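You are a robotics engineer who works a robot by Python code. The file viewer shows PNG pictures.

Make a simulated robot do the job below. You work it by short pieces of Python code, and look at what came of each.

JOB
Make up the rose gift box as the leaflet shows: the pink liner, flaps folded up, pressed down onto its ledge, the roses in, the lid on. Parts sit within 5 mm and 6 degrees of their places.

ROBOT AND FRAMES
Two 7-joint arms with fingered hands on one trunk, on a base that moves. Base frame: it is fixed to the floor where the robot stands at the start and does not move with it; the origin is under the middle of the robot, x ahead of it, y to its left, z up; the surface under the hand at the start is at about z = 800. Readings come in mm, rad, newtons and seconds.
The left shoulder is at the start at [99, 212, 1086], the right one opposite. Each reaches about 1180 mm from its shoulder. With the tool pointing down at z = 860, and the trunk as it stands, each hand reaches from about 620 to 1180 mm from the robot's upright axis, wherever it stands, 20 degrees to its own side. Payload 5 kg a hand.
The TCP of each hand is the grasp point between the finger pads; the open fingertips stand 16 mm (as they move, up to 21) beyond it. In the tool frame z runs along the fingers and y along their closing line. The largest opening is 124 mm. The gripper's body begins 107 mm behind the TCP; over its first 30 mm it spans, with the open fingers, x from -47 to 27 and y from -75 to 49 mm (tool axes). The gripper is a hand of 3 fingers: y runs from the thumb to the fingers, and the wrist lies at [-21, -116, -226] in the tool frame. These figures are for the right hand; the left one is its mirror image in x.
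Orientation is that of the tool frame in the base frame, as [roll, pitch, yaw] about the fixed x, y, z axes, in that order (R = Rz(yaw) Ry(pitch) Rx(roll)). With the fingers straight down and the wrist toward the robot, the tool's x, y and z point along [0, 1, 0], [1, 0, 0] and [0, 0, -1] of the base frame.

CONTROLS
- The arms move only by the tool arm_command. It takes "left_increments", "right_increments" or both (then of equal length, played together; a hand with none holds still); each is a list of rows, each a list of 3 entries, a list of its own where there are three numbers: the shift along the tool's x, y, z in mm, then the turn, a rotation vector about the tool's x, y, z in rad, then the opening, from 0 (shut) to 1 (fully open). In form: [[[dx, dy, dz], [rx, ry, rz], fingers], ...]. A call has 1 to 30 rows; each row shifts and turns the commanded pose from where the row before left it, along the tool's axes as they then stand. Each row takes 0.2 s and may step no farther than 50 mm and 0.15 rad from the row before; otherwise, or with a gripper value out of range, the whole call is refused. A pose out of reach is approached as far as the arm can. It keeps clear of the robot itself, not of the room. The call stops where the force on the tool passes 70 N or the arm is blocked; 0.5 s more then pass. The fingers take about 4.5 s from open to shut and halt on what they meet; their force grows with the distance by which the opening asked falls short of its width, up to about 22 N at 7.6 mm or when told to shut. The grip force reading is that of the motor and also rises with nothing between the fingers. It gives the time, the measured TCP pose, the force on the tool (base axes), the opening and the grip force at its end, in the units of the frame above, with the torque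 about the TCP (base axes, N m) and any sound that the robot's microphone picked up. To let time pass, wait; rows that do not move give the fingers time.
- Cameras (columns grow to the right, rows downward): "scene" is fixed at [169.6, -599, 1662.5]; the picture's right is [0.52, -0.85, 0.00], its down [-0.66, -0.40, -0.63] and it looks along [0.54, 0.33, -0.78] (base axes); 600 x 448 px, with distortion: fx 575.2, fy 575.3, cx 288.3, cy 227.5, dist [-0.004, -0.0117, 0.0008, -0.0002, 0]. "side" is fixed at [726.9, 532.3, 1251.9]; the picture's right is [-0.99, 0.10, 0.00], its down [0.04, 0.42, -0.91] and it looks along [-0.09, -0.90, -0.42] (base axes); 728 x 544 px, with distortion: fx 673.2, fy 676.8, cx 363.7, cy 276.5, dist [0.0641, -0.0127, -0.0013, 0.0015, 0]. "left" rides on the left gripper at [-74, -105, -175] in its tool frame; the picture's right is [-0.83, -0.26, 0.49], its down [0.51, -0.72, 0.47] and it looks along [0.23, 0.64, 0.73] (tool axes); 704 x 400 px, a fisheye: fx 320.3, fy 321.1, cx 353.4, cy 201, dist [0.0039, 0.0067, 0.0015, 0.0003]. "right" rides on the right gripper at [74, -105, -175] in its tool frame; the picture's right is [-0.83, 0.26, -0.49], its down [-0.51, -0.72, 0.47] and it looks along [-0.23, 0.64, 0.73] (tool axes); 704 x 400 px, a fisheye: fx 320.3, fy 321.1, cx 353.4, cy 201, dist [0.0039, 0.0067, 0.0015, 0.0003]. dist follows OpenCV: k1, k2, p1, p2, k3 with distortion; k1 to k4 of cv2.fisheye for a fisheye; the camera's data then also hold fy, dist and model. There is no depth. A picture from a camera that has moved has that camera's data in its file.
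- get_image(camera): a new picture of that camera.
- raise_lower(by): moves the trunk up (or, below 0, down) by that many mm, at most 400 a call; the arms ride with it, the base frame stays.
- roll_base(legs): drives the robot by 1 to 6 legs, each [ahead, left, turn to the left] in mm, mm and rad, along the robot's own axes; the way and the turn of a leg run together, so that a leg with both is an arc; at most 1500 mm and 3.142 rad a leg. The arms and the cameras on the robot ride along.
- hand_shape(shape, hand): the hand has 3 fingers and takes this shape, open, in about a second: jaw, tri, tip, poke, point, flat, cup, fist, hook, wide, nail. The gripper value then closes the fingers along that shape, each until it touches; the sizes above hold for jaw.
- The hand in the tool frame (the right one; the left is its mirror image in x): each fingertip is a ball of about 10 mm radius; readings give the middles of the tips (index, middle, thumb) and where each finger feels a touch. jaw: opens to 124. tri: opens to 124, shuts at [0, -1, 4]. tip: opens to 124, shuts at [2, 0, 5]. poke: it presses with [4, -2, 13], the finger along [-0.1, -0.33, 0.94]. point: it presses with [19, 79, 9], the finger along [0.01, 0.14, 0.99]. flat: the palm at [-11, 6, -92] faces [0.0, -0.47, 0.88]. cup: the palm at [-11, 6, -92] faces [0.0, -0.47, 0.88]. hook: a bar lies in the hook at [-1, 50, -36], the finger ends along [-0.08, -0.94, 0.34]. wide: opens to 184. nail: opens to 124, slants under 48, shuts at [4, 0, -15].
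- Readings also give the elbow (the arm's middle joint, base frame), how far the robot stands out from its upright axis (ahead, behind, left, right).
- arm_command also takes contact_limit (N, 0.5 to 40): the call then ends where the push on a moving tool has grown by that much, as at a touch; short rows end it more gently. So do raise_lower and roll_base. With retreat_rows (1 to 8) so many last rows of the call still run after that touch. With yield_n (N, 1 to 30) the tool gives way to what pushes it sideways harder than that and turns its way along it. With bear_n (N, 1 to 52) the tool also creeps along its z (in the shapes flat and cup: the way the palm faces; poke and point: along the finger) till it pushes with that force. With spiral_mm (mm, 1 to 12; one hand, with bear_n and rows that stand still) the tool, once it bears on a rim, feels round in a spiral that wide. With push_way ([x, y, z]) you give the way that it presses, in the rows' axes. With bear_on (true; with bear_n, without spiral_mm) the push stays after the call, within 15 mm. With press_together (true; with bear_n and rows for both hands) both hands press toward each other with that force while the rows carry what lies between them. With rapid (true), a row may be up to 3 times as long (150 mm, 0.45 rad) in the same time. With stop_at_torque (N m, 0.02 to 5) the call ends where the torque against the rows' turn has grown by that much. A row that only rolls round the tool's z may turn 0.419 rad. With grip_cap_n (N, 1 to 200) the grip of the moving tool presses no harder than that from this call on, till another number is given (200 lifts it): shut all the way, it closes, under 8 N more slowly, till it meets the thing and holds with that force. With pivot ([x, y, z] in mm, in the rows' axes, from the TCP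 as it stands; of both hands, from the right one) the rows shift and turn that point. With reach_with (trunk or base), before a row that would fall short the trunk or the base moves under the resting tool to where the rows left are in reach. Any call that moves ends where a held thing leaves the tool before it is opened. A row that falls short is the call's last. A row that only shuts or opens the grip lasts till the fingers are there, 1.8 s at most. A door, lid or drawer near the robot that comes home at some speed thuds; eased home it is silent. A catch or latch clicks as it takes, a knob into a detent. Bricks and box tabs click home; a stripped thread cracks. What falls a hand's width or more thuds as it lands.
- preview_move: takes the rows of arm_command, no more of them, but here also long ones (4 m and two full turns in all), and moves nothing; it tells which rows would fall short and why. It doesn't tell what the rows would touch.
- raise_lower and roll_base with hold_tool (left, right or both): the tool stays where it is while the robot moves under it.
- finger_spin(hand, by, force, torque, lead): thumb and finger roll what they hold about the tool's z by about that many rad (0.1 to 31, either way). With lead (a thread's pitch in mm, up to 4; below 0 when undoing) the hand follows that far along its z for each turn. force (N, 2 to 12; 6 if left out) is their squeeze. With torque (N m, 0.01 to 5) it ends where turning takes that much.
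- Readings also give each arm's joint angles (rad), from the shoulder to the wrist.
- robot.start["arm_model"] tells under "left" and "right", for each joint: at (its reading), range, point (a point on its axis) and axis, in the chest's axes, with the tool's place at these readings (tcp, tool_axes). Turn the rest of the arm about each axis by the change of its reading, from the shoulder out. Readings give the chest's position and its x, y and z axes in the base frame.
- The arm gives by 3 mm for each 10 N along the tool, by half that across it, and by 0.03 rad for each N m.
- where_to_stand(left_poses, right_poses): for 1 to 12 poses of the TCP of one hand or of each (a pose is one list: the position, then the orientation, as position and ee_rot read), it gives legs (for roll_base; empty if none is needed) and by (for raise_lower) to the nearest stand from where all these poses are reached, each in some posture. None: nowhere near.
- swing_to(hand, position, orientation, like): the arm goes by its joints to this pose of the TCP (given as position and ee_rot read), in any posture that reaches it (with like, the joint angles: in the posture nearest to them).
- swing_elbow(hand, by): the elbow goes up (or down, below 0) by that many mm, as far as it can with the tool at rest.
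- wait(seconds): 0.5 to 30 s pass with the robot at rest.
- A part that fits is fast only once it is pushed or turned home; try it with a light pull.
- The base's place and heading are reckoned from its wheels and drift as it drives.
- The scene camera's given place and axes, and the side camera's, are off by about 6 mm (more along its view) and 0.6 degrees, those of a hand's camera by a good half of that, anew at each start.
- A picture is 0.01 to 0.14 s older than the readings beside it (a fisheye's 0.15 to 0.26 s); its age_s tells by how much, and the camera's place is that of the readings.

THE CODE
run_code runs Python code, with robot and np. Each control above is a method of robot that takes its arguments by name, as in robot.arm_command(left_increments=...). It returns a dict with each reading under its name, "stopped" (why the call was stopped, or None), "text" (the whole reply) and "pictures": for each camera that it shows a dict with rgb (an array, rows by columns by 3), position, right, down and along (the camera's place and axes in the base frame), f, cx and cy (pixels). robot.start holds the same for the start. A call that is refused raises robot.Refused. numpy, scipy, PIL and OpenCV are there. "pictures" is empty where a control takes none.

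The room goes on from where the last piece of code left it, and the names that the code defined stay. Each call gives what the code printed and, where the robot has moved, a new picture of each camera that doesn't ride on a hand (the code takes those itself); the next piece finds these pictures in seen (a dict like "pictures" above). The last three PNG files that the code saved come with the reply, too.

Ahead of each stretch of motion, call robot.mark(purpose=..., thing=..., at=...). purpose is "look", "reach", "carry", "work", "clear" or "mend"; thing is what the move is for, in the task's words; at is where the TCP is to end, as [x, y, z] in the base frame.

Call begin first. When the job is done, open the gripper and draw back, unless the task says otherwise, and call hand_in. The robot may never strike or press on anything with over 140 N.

Request:
begin()

```text
The code runs in /workdir/runs/start0.
clock: 0.0
left_position: [745.5, -64.5, 1119.9]
left_ee_rot: [-3.141, 0.0, 1.572]
left_force: [0.0, 0.3, -0.3]
left_moment: [-0.01, -0.02, 0.01]
left_opening: 123.7
left_grasp_force: 0.1
left_shape: jaw
left_fingertips: [[-9.0, 70.9, 3.8], [16.5, 71.4, 5.1], [-0.6, -71.4, 1.7]]
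left_joint angles: [2.161, 0.271, -0.939, 1.754, 0.927, -2.011, 1.117]
left_elbow: [568.0, 310.1, 1088.1]
right_position: [374.3, -560.5, 1094.1]
right_ee_rot: [-3.141, 0.0, 1.571]
right_force: [-0.2, -0.3, -0.2]
right_moment: [0.0, -0.02, 0.0]
right_opening: 123.9
right_grasp_force: 0.0
right_shape: jaw
right_fingertips: [[8.7, 71.0, 3.9], [-16.1, 72.4, 4.9], [0.1, -71.5, 1.9]]
right_joint angles: [0.154, 1.169, 1.487, 2.243, 1.644, -1.936, 0.291]
right_elbow: [31.3, -666.1, 947.9]
trunk travel left (down, up): [-275.0, 289.0]
robot x, y, heading: [0.0, -1.6, -0.004]
stands out: [842.0, 297.0, 396.0, 739.0]
chest position: [83.0, -0.0, 1097.5]
chest axes: [[0.8072, 0.0, -0.5902], [0.0, 1.0, 0.0], [0.5902, 0.0, 0.8072]]
at 0 s; pictures: scene, side
```

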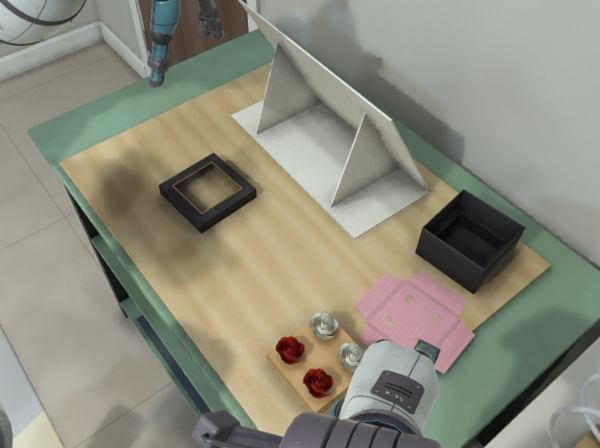

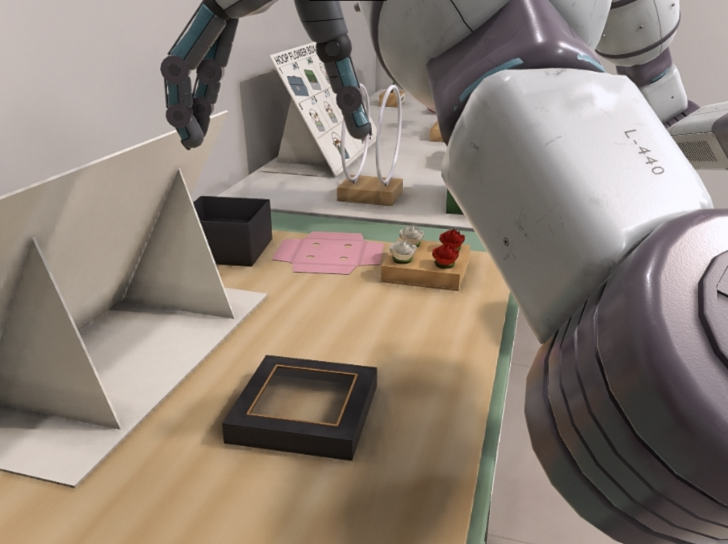

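```python
from PIL import Image
import cv2
P={}
for c in ['scene','side','left','right']:
    r=robot.get_image(camera=c)
    p=r['pictures'][c]; P[c]=p
    print(c,{k:v for k,v in p.items() if k!='rgb'})
def save(p,name,s=2,crop=None):
    im=Image.fromarray(np.asarray(p['rgb']).astype(np.uint8))
    if crop: im=im.crop(crop)
    im=im.resize((int(im.width*s),int(im.height*s)),Image.LANCZOS); im.save(name)
save(P['left'],'l.png');save(P['right'],'r.png');save(P['scene'],'s.png',2.5)
print(robot.start.keys()); print(robot.start['arm_model'])
```

```text
scene {'position': array([ 169.6, -599. , 1662.5]), 'right': array([ 0.5201, -0.8541,  0.    ]), 'down': array([-0.6637, -0.4041, -0.6294]), 'along': array([ 0.5376,  0.3273, -0.7771]), 'f': 575.2, 'cx': 288.3, 'cy': 227.5, 'fy': 575.3, 'dist': array([-0.004 , -0.0117,  0.0008, -0.0002,  0.    ]), 'model': 'radial', 'age_s': 0.065}
side {'position': array([ 726.9,  532.3, 1251.9]), 'right': array([-0.9948,  0.1018,  0.    ]), 'down': array([ 0.0427,  0.417 , -0.9079]), 'along': array([-0.0924, -0.9032, -0.4191]), 'f': 673.2, 'cx': 363.7, 'cy': 276.5, 'fy': 676.8, 'dist': array([ 0.0641, -0.0127, -0.0013,  0.0015,  0.    ]), 'model': 'radial', 'age_s': 0.079}
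left {'position': array([ 640.6, -138.4, 1295.1]), 'right': array([-0.2607, -0.8309, -0.4915]), 'down': array([-0.7214,  0.506 , -0.4728]), 'along': array([ 0.6416,  0.2313, -0.7313]), 'f': 320.3, 'cx': 353.4, 'cy': 201.0, 'fy': 321.1, 'dist': array([0.0039, 0.0067, 0.0015, 0.0003]), 'model': 'fisheye', 'age_s': 0.229}
right {'position': array([ 269.2, -487.2, 1270.1]), 'right': array([ 0.2618, -0.8302,  0.4921]), 'down': array([-0.7213, -0.5071, -0.4717]), 'along': array([ 0.6412, -0.2315, -0.7316]), 'f': 320.3, 'cx': 353.4, 'cy': 201.0, 'fy': 321.1, 'dist': array([0.0039, 0.0067, 0.0015, 0.0003]), 'model': 'fisheye', 'age_s': 0.162}
dict_keys(['stopped', 'text', 'clock', 'left_position', 'left_ee_rot', 'left_force', 'left_moment', 'left_opening', 'left_grasp_force', 'left_shape', 'left_fingertips', 'left_joint angles', 'left_elbow', 'right_position', 'right_ee_rot', 'right_force', 'right_moment', 'right_opening', 'right_grasp_force', 'right_shape', 'right_fingertips', 'right_joint angles', 'right_elbow', 'trunk travel left (down, up)', 'robot x, y, heading', 'stands out', 'chest position', 'chest axes', 'pictures', 'arm_model'])
{'left': {'at': [2.16089, 0.2707, -0.93934, 1.75353, 0.92747, -2.0101, 1.11684], 'range': [[-1.15192, 2.96706], [-0.40143, 2.56563], [-2.56563, 2.56563], [0.03491, 2.51327], [-2.86234, 2.86234], [-2.00713, 2.00713], [-3.00197, 3.00197]], 'point': [[20.0, 127.9, 0.0], [20.0, 211.7, 0.0], [134.9, 250.1, 76.9], [397.7, 311.7, 278.4], [383.7, 201.1, 372.4], [296.0, -43.2, 523.4], [348.6, -43.2, 507.5]], 'axis': [[0.0, -1.0, 0.0], [-0.5564, 0.0, 0.8309], [-0.8007, -0.2673, -0.5361], [0.5802, -0.5688, -0.5829], [0.2922, 0.8134, -0.503], [-0.2603, -0.4384, -0.8603], [-0.9572, 0.0, 0.2896]], 'slides': [False, False, False, False, False, False, False],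 'tcp': [522.5, -64.5, 409.7], 'tool_axes': [[0.0, 1.0, 0.0], [0.8073, 0.0, 0.5902], [0.5902, 0.0, -0.8073]]}, 'right': {'at': [0.15289, 1.16955, 1.48772, 2.24362, 1.6441, -1.93522, 0.29234], 'range': [[-1.15192, 2.96706], [-0.40143, 2.56563], [-2.56563, 2.56563], [0.03491, 2.51327], [-2.86234, 2.86234], [-2.00713, 2.00713], [-3.00197, 3.00197]], 'point': [[20.0, -128.0, 0.0], [20.0, -211.7, 0.0], [28.5, -343.9, -55.4], [46.4, -666.1, -151.7], [35.1, -662.6, -6.3], [10.5, -581.8, 281.8], [63.1, -581.8, 265.9]], 'axis': [[0.0, -1.0, 0.0], [-0.9883, 0.0, -0.1523], [0.0595, -0.9206, -0.386], [-0.9966, -0.0324, -0.0762], [-0.0822, 0.2692, 0.9596], [0.0835, -0.9576, 0.2758], [0.9572, 0.0001, -0.2895]], 'slides': [False, False, False, False, False, False, False], 'tcp': [237.0, -560.4, 168.1], 'tool_axes': [[-0.0001, 1.0, 0.0], [0.8072, 0.0, 0.5902], [0.5902, 0.0001, -0.8072]]}}
at 0 s; pictures: l.png, r.png, s.png
```

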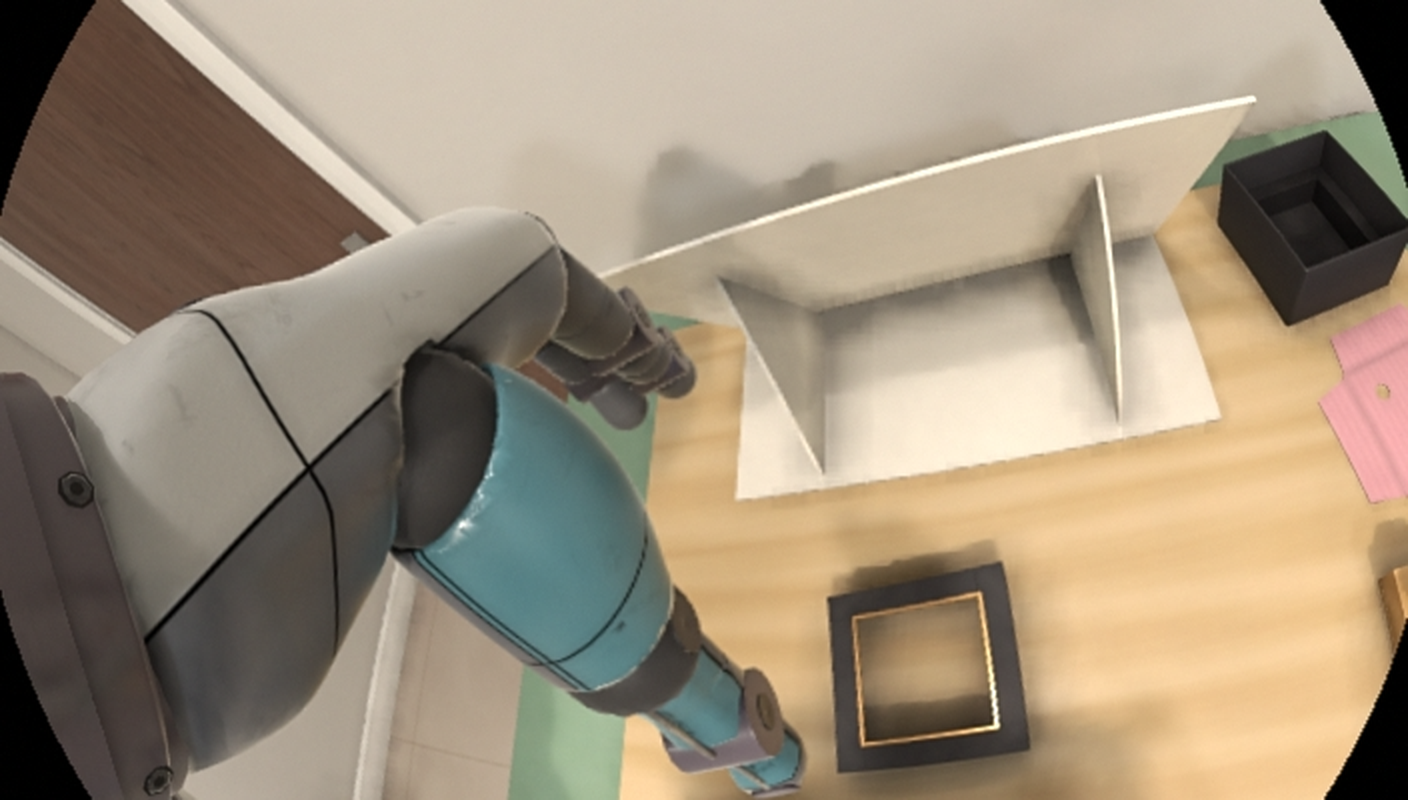

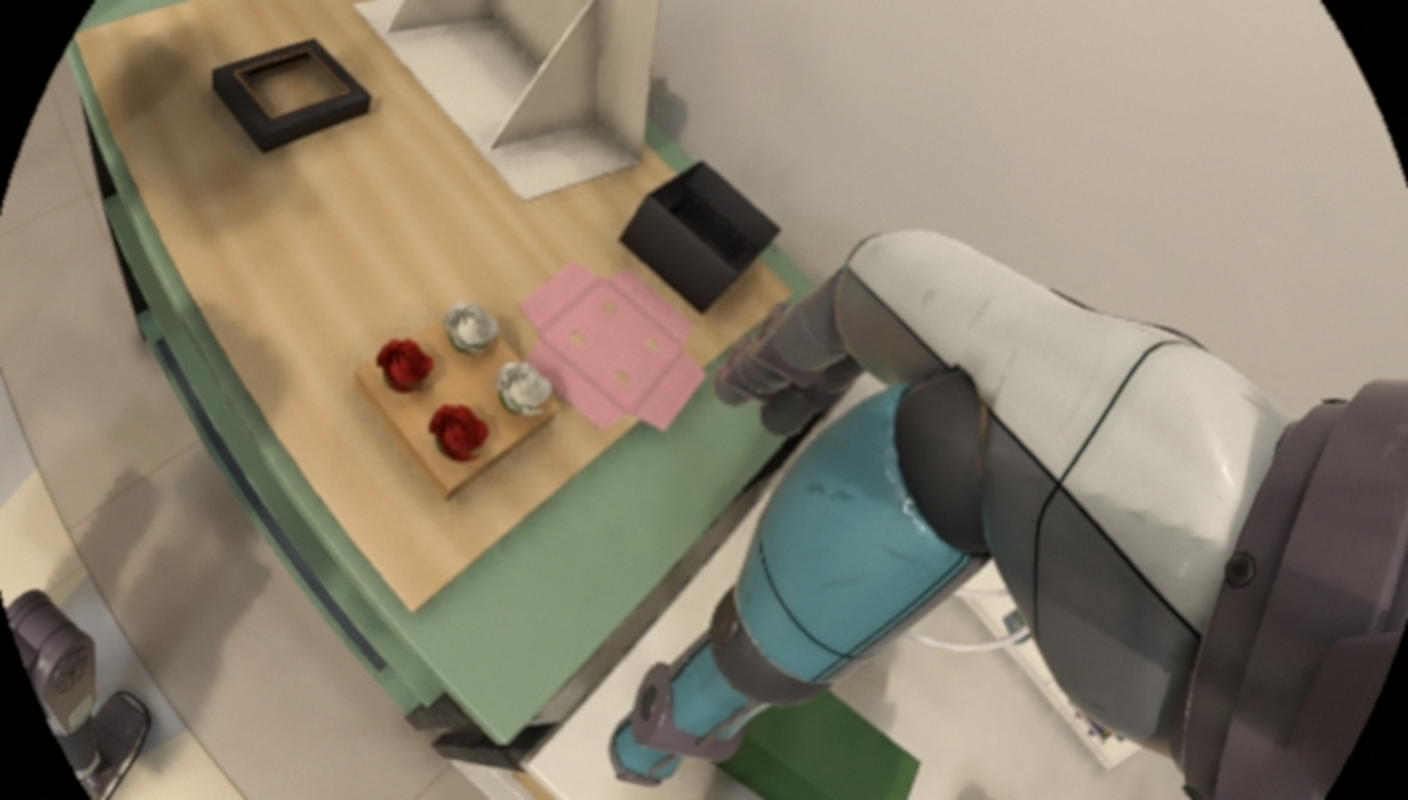

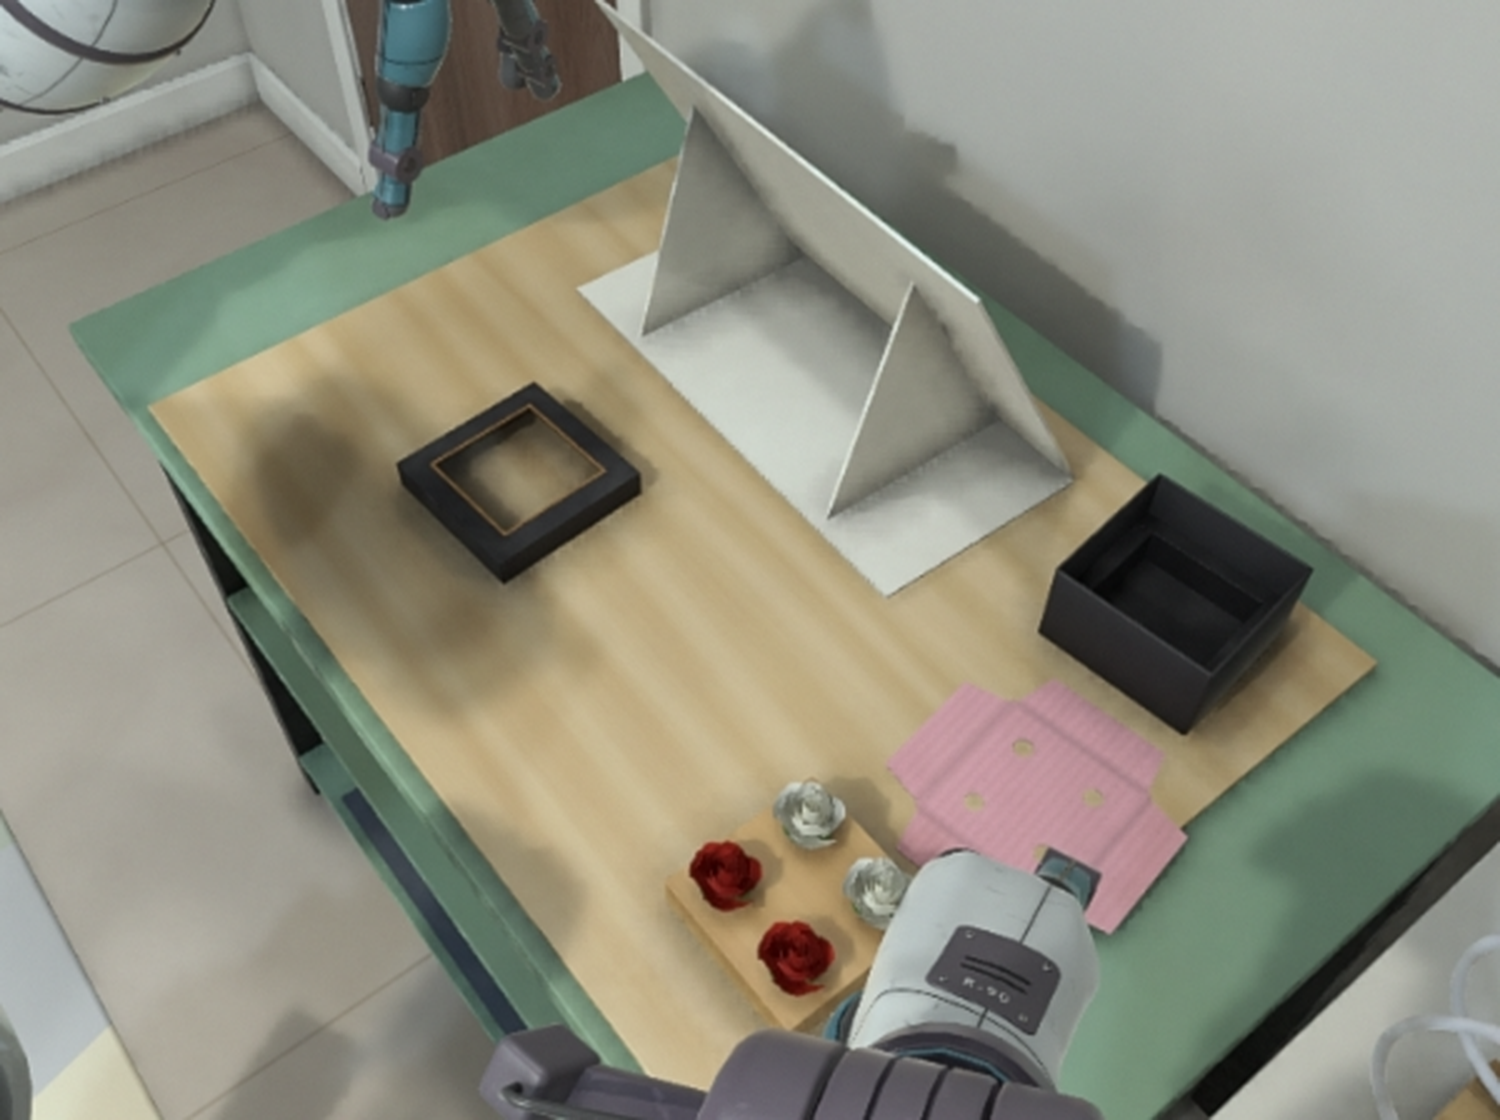

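```python
from scipy.spatial.transform import Rotation as Rot
def K(p): return np.array([[p['f'],0,p['cx']],[0,p['fy'],p['cy']],[0,0,1.]])
def Rc(p):
    M=np.array([p['right'],p['down'],p['along']],float).T
    u,s,vt=np.linalg.svd(M); return u@vt
def ray(p,uv):
    pts=np.array(uv,float).reshape(1,1,2)
    if p['model']=='fisheye': n=cv2.fisheye.undistortPoints(pts,K(p),np.array(p['dist'],float)).ravel()
    else: n=cv2.undistortPoints(pts,K(p),np.array(p['dist'],float)).ravel()
    d=Rc(p)@np.array([n[0],n[1],1]); return np.array(p['position'],float),d/np.linalg.norm(d)
def onz(p,uv,z):
    o,d=ray(p,uv); return o+d*(z-o[2])/d[2]
def proj(p,X):
    X=np.atleast_2d(np.array(X,float)); c=(X-p['position'])@Rc(p)
    if p['model']=='fisheye':
        r=np.hypot(c[:,0],c[:,1]); th=np.arctan2(r,c[:,2]); k=p['dist']
        td=th*(1+k[0]*th**2+k[1]*th**4+k[2]*th**6+k[3]*th**8)
        return np.c_[p['f']*td*c[:,0]/r+p['cx'],p['fy']*td*c[:,1]/r+p['cy']]
    return cv2.projectPoints(c.reshape(-1,1,3),np.zeros(3),np.zeros(3),K(p),np.array(p['dist'],float))[0].reshape(-1,2)
def tri(*obs):
    A=np.zeros((3,3));b=np.zeros(3);rs=[]
    for p,uv in obs:
        o,d=ray(p,uv);M=np.eye(3)-np.outer(d,d);A+=M;b+=M@o;rs.append((o,M))
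    X=np.linalg.solve(A,b); return X,[round(float(np.linalg.norm(M@(X-o))),1) for o,M in rs]
np.set_printoptions(precision=1,suppress=True)
def up(uv,s,off=(0,0)): return ((uv[0]+.5)/s-.5+off[0],(uv[1]+.5)/s-.5+off[1])
S,D,L,R=P['scene'],P['side'],P['left'],P['right']
print('leaf top right',tri((S,up((978,299),2.5)),(L,up((1254,99),2)),(D,(226,112))))
print('leaf bot right',tri((S,up((1071,480),2.5)),(L,up((1155,236),2)),(R,up((641,160),2))))
print('base near right',tri((S,up((888,596),2.5)),(L,up((1221,417),2)),(R,up((526,199),2)),(D,(266,293))))
print('base near left',tri((S,up((578,289),2.5)),(L,up((736,498),2)),(D,(75,486))))
print('lid',tri((S,up((535,382),2.5)),(L,up((828,597),2)),(D,(223,423))))
print('box top',tri((S,up((1160,475),2.5)),(L,up((1326,131),2)),(R,up((703,161),2))))
print('box top',tri((S,up((1058,568),2.5)),(L,up((1305,269),2)),(R,up((653,196),2))))
for n,uv in dict(matFL=(150,407),matFR=(1377,663),tabFL=(70,327),wall=(1160,415),wall2=(1499,680)).items(): print(n,onz(S,up(uv,2.5),800))
save(D,'d.png',4,(170,170,500,320)); save(S,'s.png',5,(340,170,560,390));save(R,'r.png',5,(160,60,410,260))
```

```text
leaf top right (array([ 817.9, -382.4, 1081.5]), [12.0, 6.2, 8.3])
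leaf bot right (array([ 949.1, -439.7,  827.9]), [13.6, 5.9, 8.1])
base near right (array([ 780.5, -366.7,  819.3]), [12.4, 5.7, 5.1, 4.2])
base near left (array([943. ,  21.6, 824.6]), [11.0, 6.6, 6.9])
lid (array([812.4, -28.3, 845. ]), [9.7, 6.6, 5.6])
box top (array([ 838.6, -512. ,  966.3]), [22.1, 13.3, 31.1])
box top (array([ 808.8, -476.9,  891.7]), [12.8, 5.0, 8.5])
matFL [665.6 272.1 800. ]
matFR [ 941.4 -692.7  800. ]
tabFL [701.8 408.3 800. ]
wall [1103.1 -465.1  800. ]
wall2 [ 972.7 -773.1  800. ]
at 0 s; pictures: d.png, s.png, r.png
```

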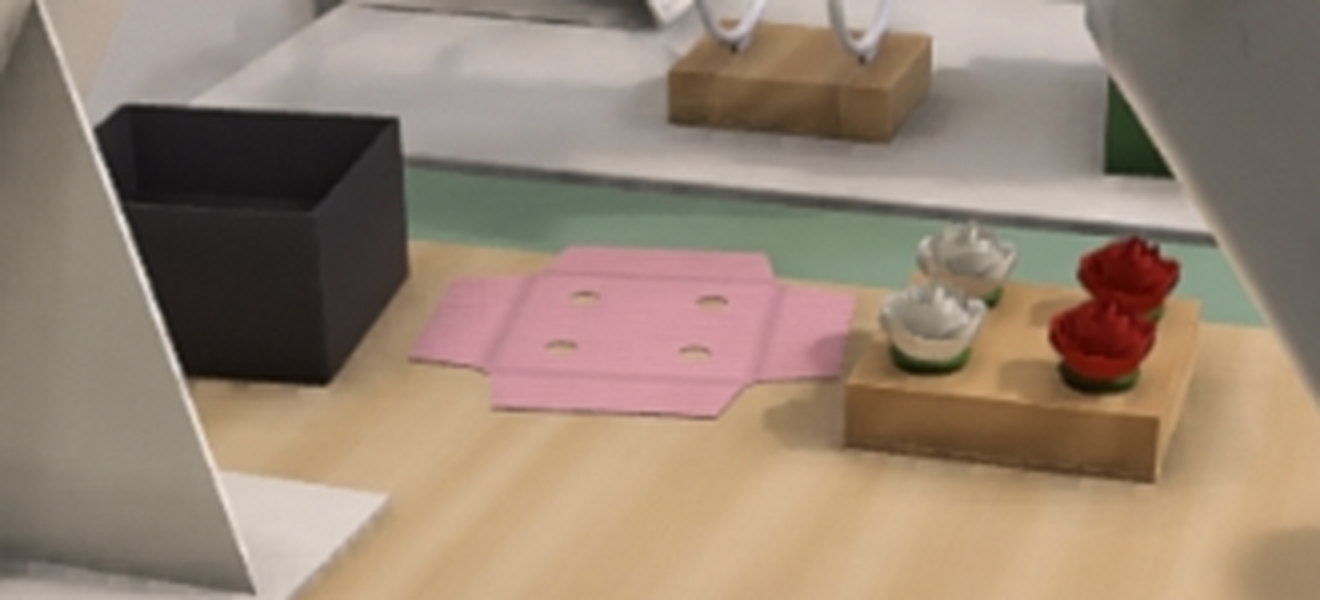

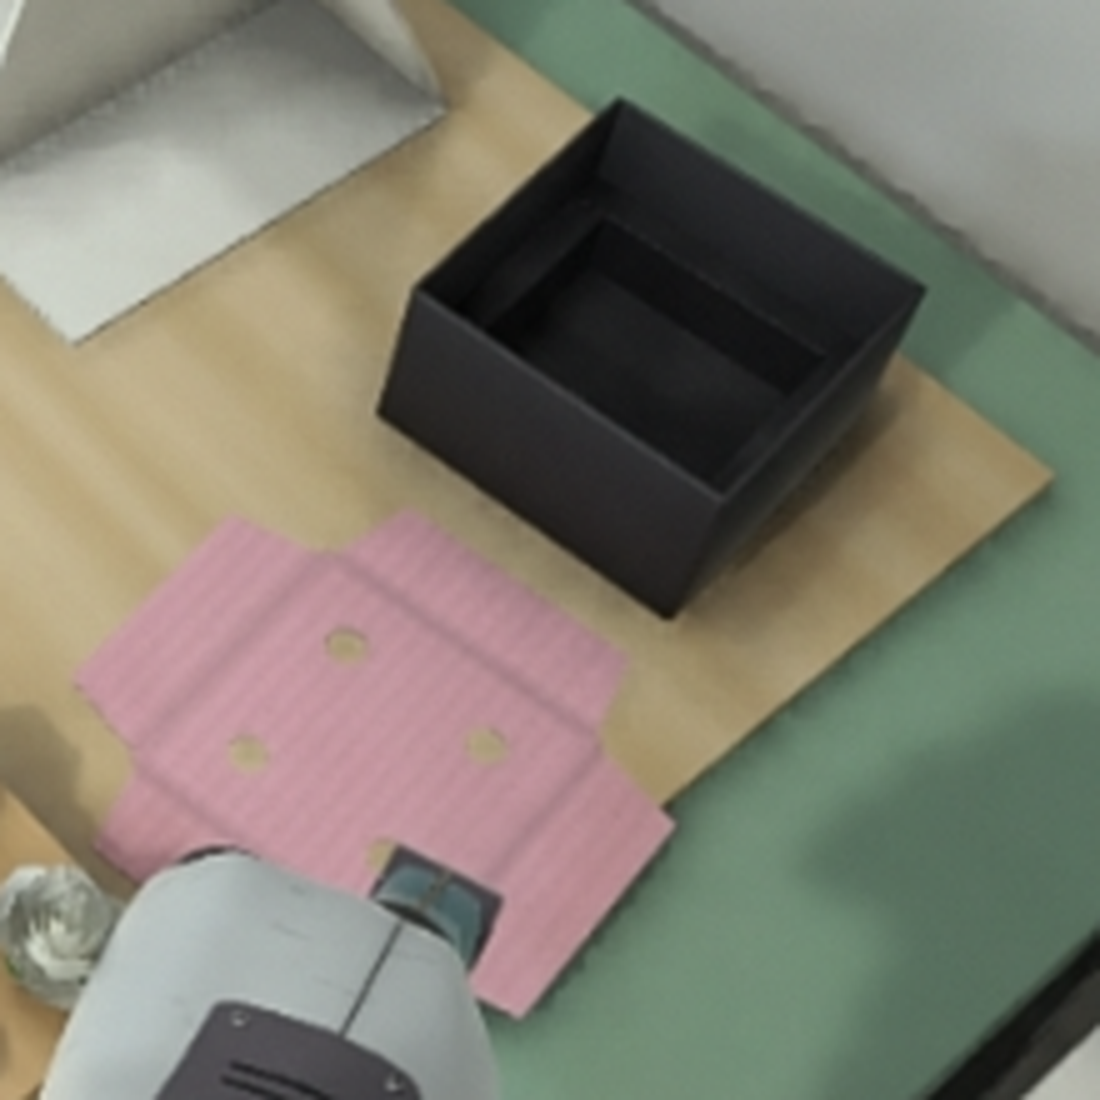

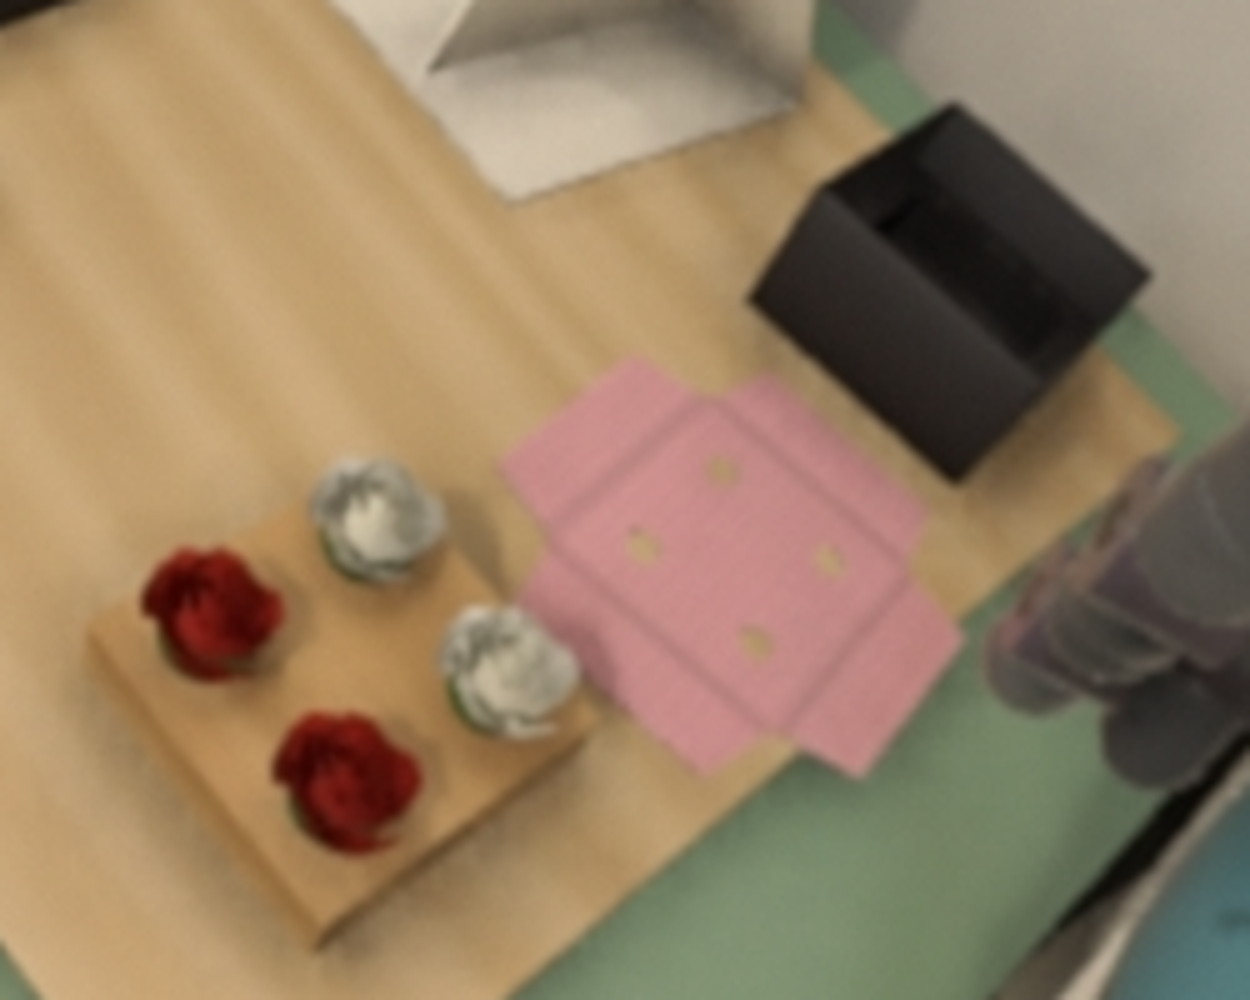

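```python
def grab(c,n=6):
    ps=[robot.get_image(camera=c)['pictures'][c] for i in range(n)]
    p=dict(ps[-1]); p['rgb']=np.mean([q['rgb'].astype(float) for q in ps],0); return p
S,D,L,R=[grab(c) for c in ['scene','side','left','right']]
S0,D0,L0,R0=S,D,L,R
from PIL import ImageDraw
def zoom(p,name,crop,s=5,gamma=1.0,pts=None,grid=10,lines=None):
    a=np.clip(np.asarray(p['rgb'],float)/255,0,1)**gamma*255
    im=Image.fromarray(a.astype(np.uint8)).crop(crop); im=im.resize((int(im.width*s),int(im.height*s)),Image.BICUBIC)
    d=ImageDraw.Draw(im)
    f=lambda u,v:((u-crop[0]+.5)*s-.5,(v-crop[1]+.5)*s-.5)
    if grid:
        for u in range((crop[0]//grid+1)*grid,crop[2],grid):
            x=f(u,0)[0]; d.line([(x,0),(x,6)],fill='yellow'); d.text((x-8,7),str(u),fill='yellow')
        for v in range((crop[1]//grid+1)*grid,crop[3],grid):
            y=f(0,v)[1]; d.line([(0,y),(6,y)],fill='yellow'); d.text((8,y-5),str(v),fill='yellow')
    if pts is not None:
        for u,v in proj(p,pts):
            x,y=f(u,v); d.ellipse([x-2.5,y-2.5,x+2.5,y+2.5],outline='cyan')
    if lines is not None:
        for a,b in lines:
            q=proj(p,np.linspace(a,b,12)); d.line([f(*w) for w in q],fill='lime')
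    im.save(name)
zoom(D,'d.png',(0,260,560,544),2.5,grid=20);zoom(L,'l.png',(560,30,704,330),5,0.7);zoom(S,'s.png',(340,170,600,400),5,0.6)
print(robot.wait.__doc__)
```

```text
None
at 0 s; pictures: d.png, l.png, s.png
```

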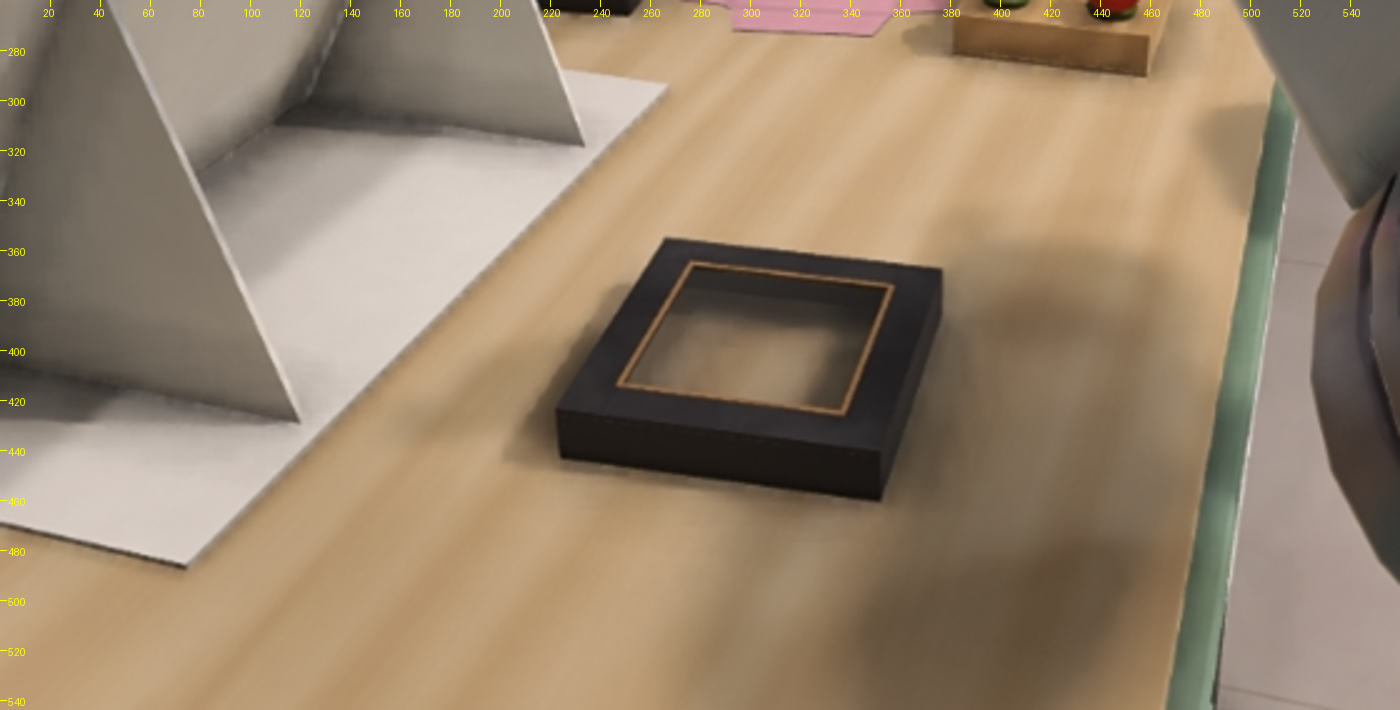

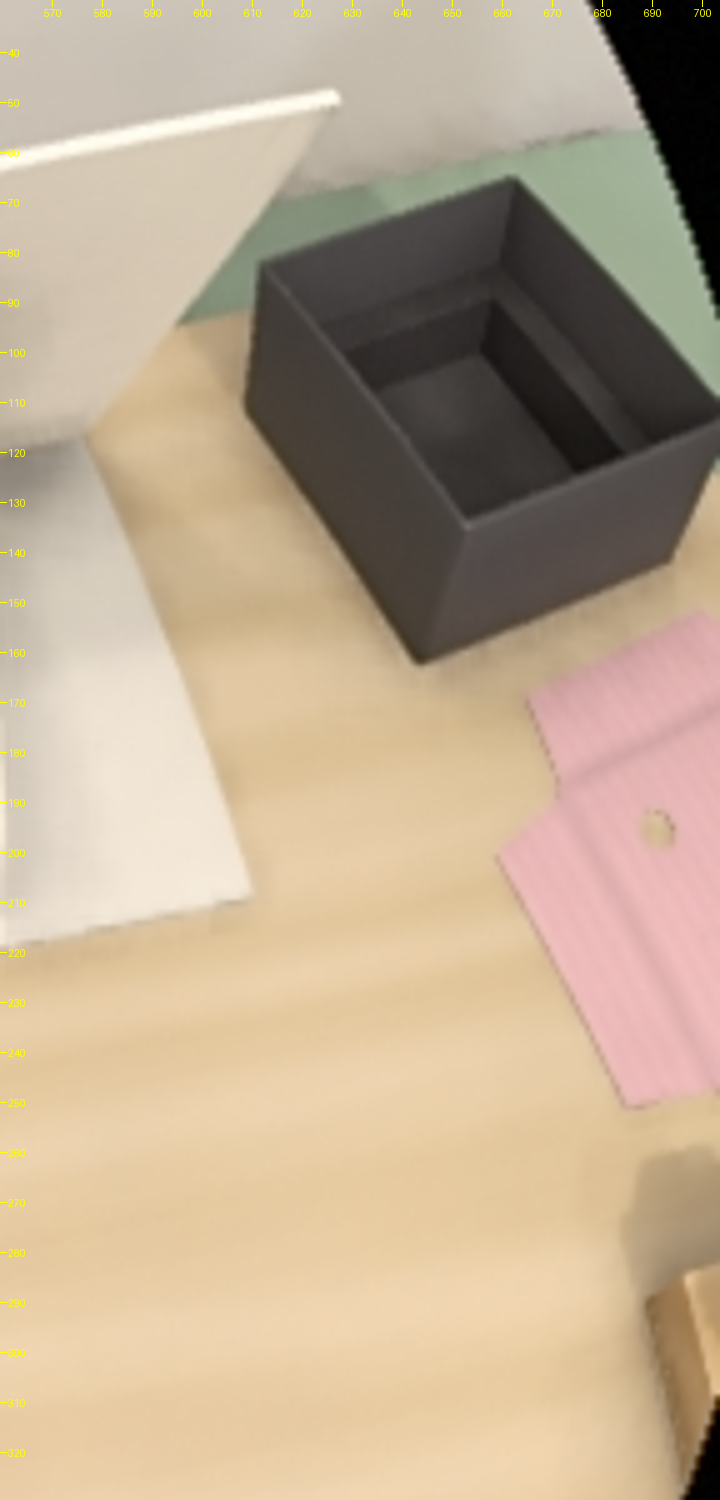

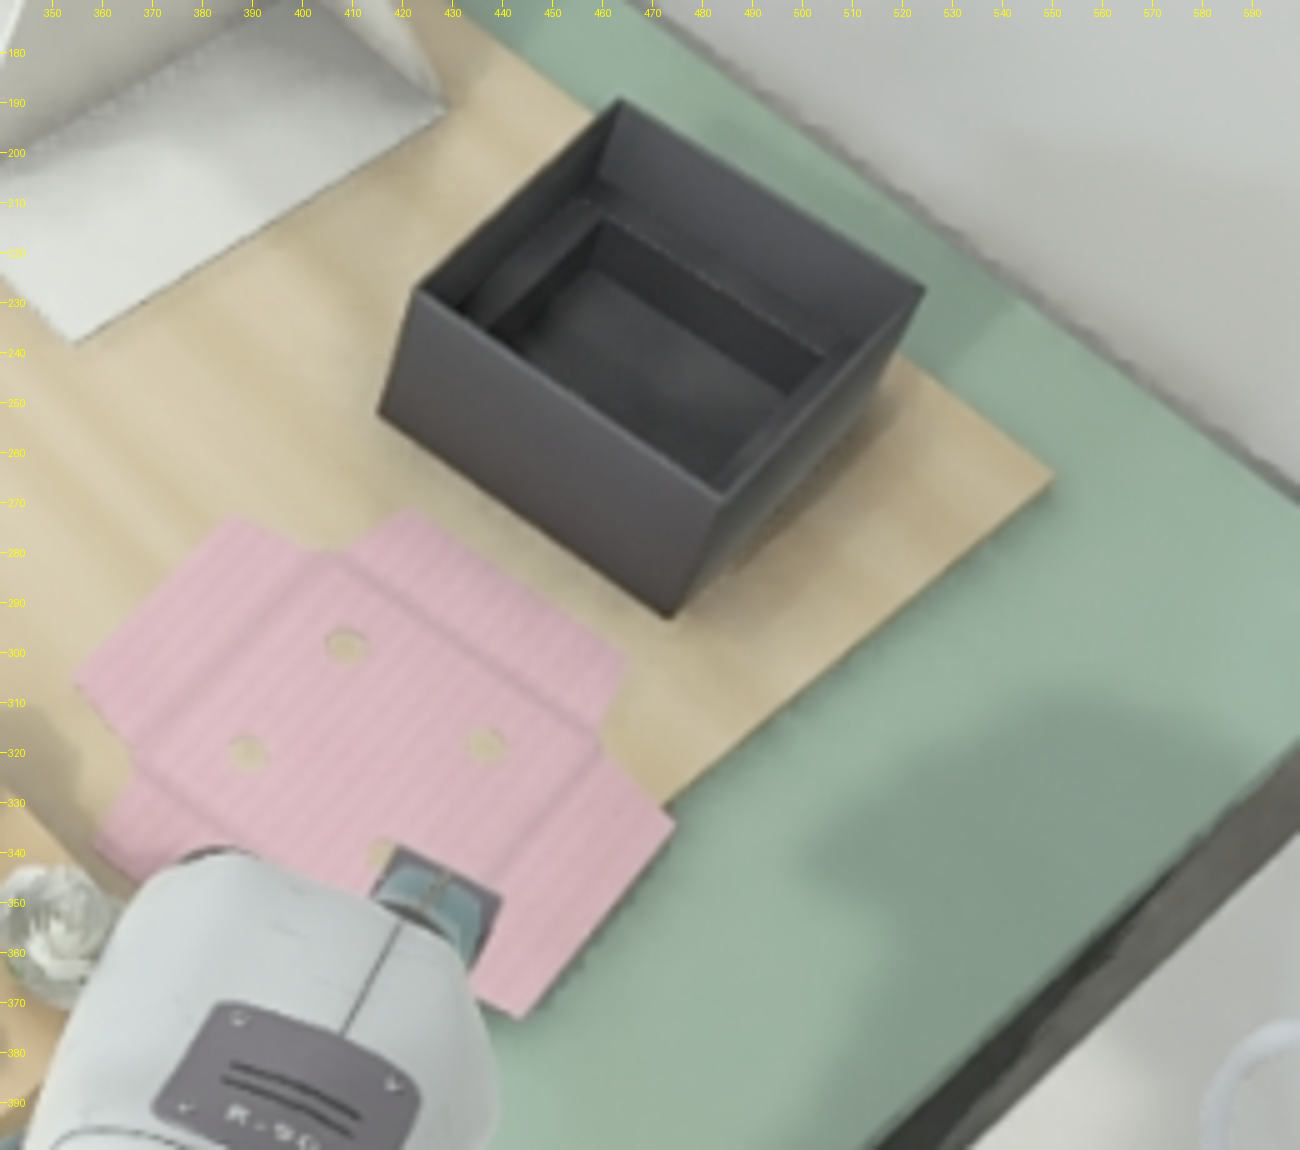

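```python
from scipy.optimize import least_squares
s1=lambda *a:('S0',up(a,2.5)); s2=lambda *a:('S0',up(a,5,(340,170)))
l1=lambda *a:('L0',up(a,2)); l2=lambda *a:('L0',up(a,5,(560,30)))
r1=lambda *a:('R0',up(a,2)); r2=lambda *a:('R0',up(a,5,(160,60)))
d1=lambda *a:('D0',up(a,2.5,(0,260))); d2=lambda *a:('D0',up(a,4,(170,170)))
OBS=dict(
leafTR=[s1(978,299),l2(340,97),('D0',(226,112))],
leafBR=[s2(447,110),l2(85,435),r2(803,103)],
baseNR=[s2(75,345),l2(254,895),r2(510,204),d1(669,85)],
baseNL=[s1(578,289),l1(736,498),d1(187,566)],
lidFL=[s1(535,382),l1(828,597),d1(556,409),r1(315,39)],
lidFR=[s1(641,472),l1(1002,562),d1(665,237),r1(371,96)],
lidNR=[s1(503,562),l1(1030,749),d1(943,269)],
lidNL=[s1(397,464),l1(838,772),d1(880,451),r1(212,70)],
lidNLb=[d1(881,501),s1(402,484)],
boxFL=[s2(620,97),l2(259,262),r2(955,101)],
boxFR=[s2(927,288),l2(514,175),r2(1154,273),d2(122,103)],
boxNR=[s2(720,497),r2(1040,380),d2(400,118)],
boxNL=[s2(416,288),l2(468,528),r2(822,185),d2(318,210)],
boxNLb=[s2(377,413),l2(419,665),r2(747,298),d2(328,384)],
boxNRb=[s2(669,621),l2(669,562),r2(957,486),d2(410,275)],
hFL=[s2(346,645),l2(658,829),r2(722,470),d2(562,347)],
hFR=[s2(487,745),r2(830,559),d2(585,297)],
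hNL=[s2(248,752),r2(643,546),d2(695,352)],
hNR=[r2(757,643),d2(712,302)],
fLn=[s2(73,682),l2(626,1107),r2(498,465),d2(720,416)],
fLf=[s2(232,514),l2(496,855),r2(636,354),d2(492,408)],
fFl=[s2(409,508),l2(526,695),r2(768,374),d2(409,358)],
fRf=[s2(677,824),r2(965,636),d2(570,247)],
fRn=[s2(521,1019),r2(861,779),d2(767,254)],
matFR=[s2(1055,475),r2(1182,432)],
matNL=[s1(150,407),r1(76,37)],
blkNL=[s1(667,885),r2(88,630),d2(1160,418)],
)
IM={'S0':('scene',S0),'D0':('side',D0),'L0':('left',L0),'R0':('right',R0)}
CAMS=['scene','side','left','right']
def corr(p,x):
    q=dict(p); M=Rc(p); q['position']=np.array(p['position'])+M@x[:3]
    M=M@Rot.from_rotvec(x[3:]).as_matrix(); q['right'],q['down'],q['along']=M.T; return q
def bundle(flat=()):
    names=list(OBS); X0=np.array([tri(*[(IM[i][1],uv) for i,uv in OBS[n]])[0] for n in names])
    def f(v,rep=False):
        C={c:v[6*i:6*i+6]*[1,1,1,.001,.001,.001] for i,c in enumerate(CAMS)}; X=v[24:].reshape(-1,3)
        Q={i:corr(p,C[c]) for i,(c,p) in IM.items()}; res=[]
        for n,x in zip(names,X):
            e=[proj(Q[i],x)[0]-uv for i,uv in OBS[n]]; res+=list(np.ravel(e)/0.5)
            if rep: print(n,x,np.linalg.norm(e,axis=1))
        for c in CAMS:
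            k=1 if c in('scene','side') else .55
            res+=list(C[c]/(k*np.array([4,4,7,.007,.007,.007])))
        zs=np.array([X[names.index(n),2] for n in flat])
        if len(zs): res+=list((zs-zs.mean())/0.8)
        return (C,dict(zip(names,X))) if rep else np.array(res)
    s=least_squares(f,np.r_[np.zeros(24),X0.ravel()],loss='soft_l1',f_scale=2); return f(s.x,True)
FLAT=['baseNR','baseNL','boxNLb','boxNRb','hFL','hFR','hNL','hNR','matFR','matNL','lidNLb']
C,PT=bundle(FLAT)
for c in C: print(c,C[c][:3],np.degrees(C[c][3:]).round(2).tolist())
```

```text
leafTR [ 815.5 -383.6 1076.4] [0.4 0.4 0.4]
leafBR [ 949.6 -440.9  820.2] [0.2 0.2 0.5]
baseNR [ 776.8 -367.5  815.9] [0.1 0.2 0.4 0.3]
baseNL [941.1  17.3 816.2] [0.4 0.5 0.2]
lidFL [810.5 -32.3 838.3] [0.2 0.2 0.2 0.2]
lidFR [ 770.9 -158.3  839. ] [0.3 0.5 0.4 0.3]
lidNR [ 644.7 -119.8  838.2] [1.2 0.2 0.4]
lidNL [684.1   7.1 838.5] [0.4 0.3 0.1 0.2]
lidNLb [683.7   7.7 815.1] [0.1 0.2]
boxFL [ 924.9 -503.8  886.2] [0.1 0.4 0.4]
boxFR [ 895.5 -623.4  886.6] [0.4 0.  0.3 0.5]
boxNR [ 775.1 -591.5  887.8] [0.1 0.1 0.2]
boxNL [ 804.  -474.9  888.6] [0.2 0.8 0.5 0.4]
boxNLb [ 804.8 -474.3  815.7] [0.1 0.2 0.2 0.1]
boxNRb [ 775.  -593.3  815.1] [0.1 0.4 0.3 0.3]
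hFL [ 709.9 -503.6  815.5] [0.2 0.4 0.3 0.1]
hFR [ 698.6 -558.3  815.5] [0.1 0.2 0.1]
hNL [ 655.4 -492.2  815.6] [0.3 0.4 0.1]
hNR [ 643.8 -547.1  815.3] [0.2 0.1]
fLn [ 651.1 -430.2  814.6] [0.3 0.6 0.4 0.6]
fLf [ 739.3 -448.   814.3] [0.2 0.3 0.6 0.2]
fFl [ 773.  -499.9  814.7] [0.1 0.3 0.4 0.1]
fRf [ 703.2 -621.8  814.5] [0.1 0.2 0.1]
fRn [ 614.4 -603.5  814.7] [0.1 0.1 0.1]
matFR [ 901.9 -689.6  815.4] [0.2 0.3]
matNL [643.8 236.6 815.3] [0.3 0.6]
blkNL [ 492.4 -357.6  839.7] [0.3 0.4 0.1]
scene [-4.5  3.3 12.9] [-0.66, 0.1, 0.47]
side [ 0.5 -1.9 -0.6] [0.07, 0.0, -0.12]
left [-0.7 -0.1  6.2] [-0.18, 0.21, -0.07]
right [ 2.3  0.4 -3.2] [0.17, 0.01, -0.01]
at 0 s; pictures: none, as the robot has not moved
```

```python
S,D,L,R=[corr(p,C[c]) for c,p in zip(CAMS,[S0,D0,L0,R0])]
ev=(PT['baseNL']-PT['baseNR']);ev[2]=0;print(np.linalg.norm(ev));ev/=np.linalg.norm(ev);eu=np.array([ev[1],-ev[0],0]);ez=np.array([0,0,1.])
O=PT['leafBR']*[1,1,0]
uvz=lambda X:np.array([(X-O)@eu,(X-O)@ev,X[2]])
print(np.degrees(np.arctan2(eu[1],eu[0])))
for z in (815,800):
    print(z,'wall',uvz(onz(S,s2(630,0)[1],z)),uvz(onz(S,s2(1300,503)[1],z)),uvz(onz(L,l2(560,141)[1],z)),uvz(onz(R,r2(1230,412)[1],z)))
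    print(z,'right edge',uvz(onz(S,s2(1300,740)[1],z)),uvz(onz(R,r1(505,742)[1],z)),uvz(onz(D,d2(600,178)[1],z)))
    print(z,'near edge',uvz(onz(S,s1(70,327)[1],z)),uvz(onz(D,d1(1215,700)[1],z)),uvz(onz(L,l1(510,780)[1],z)))
print({k:uvz(PT[k]) for k in ['matFR','matNL','fRf','fRn','leafTR']})
zoom(S,'s.png',(430,240,570,385),9);zoom(R,'r.png',(160,200,370,390),6); zoom(S,'s2.png',(10,90,150,220),8)
```

```text
418.4553110363552
-23.126506812838908
815 wall [105.2   2.  815. ] [ 114.1 -305.9  815. ] [ 112.4 -287.2  815. ] [  98.5 -253.   815. ]
815 right edge [  33.3 -363.4  815. ] [-532.9 -378.5  815. ] [-136.3 -353.4  815. ]
815 near edge [-565.7  637.2  815. ] [-558.7  368.3  815. ] [-469.9  645.1  815. ]
800 wall [118.9  10.1 800. ] [ 127.9 -303.4  800. ] [ 128.6 -301.3  800. ] [ 121.6 -251.1  800. ]
800 right edge [  45.7 -362.   800. ] [-530.4 -380.7  800. ] [-120.9 -393.   800. ]
800 near edge [-564.1  656.6  800. ] [-557.7  353.3  800. ] [-472.1  660.4  800. ]
{'matFR': array([  53.8, -247.5,  815.4]), 'matNL': array([-547.4,  502.9,  815.3]), 'fRf': array([-155.6, -263.2,  814.5]), 'fRn': array([-244.4, -281.3,  814.7]), 'leafTR': array([-145.9,   -0. , 1076.4])}
at 0 s; pictures: s.png, r.png, s2.png
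```

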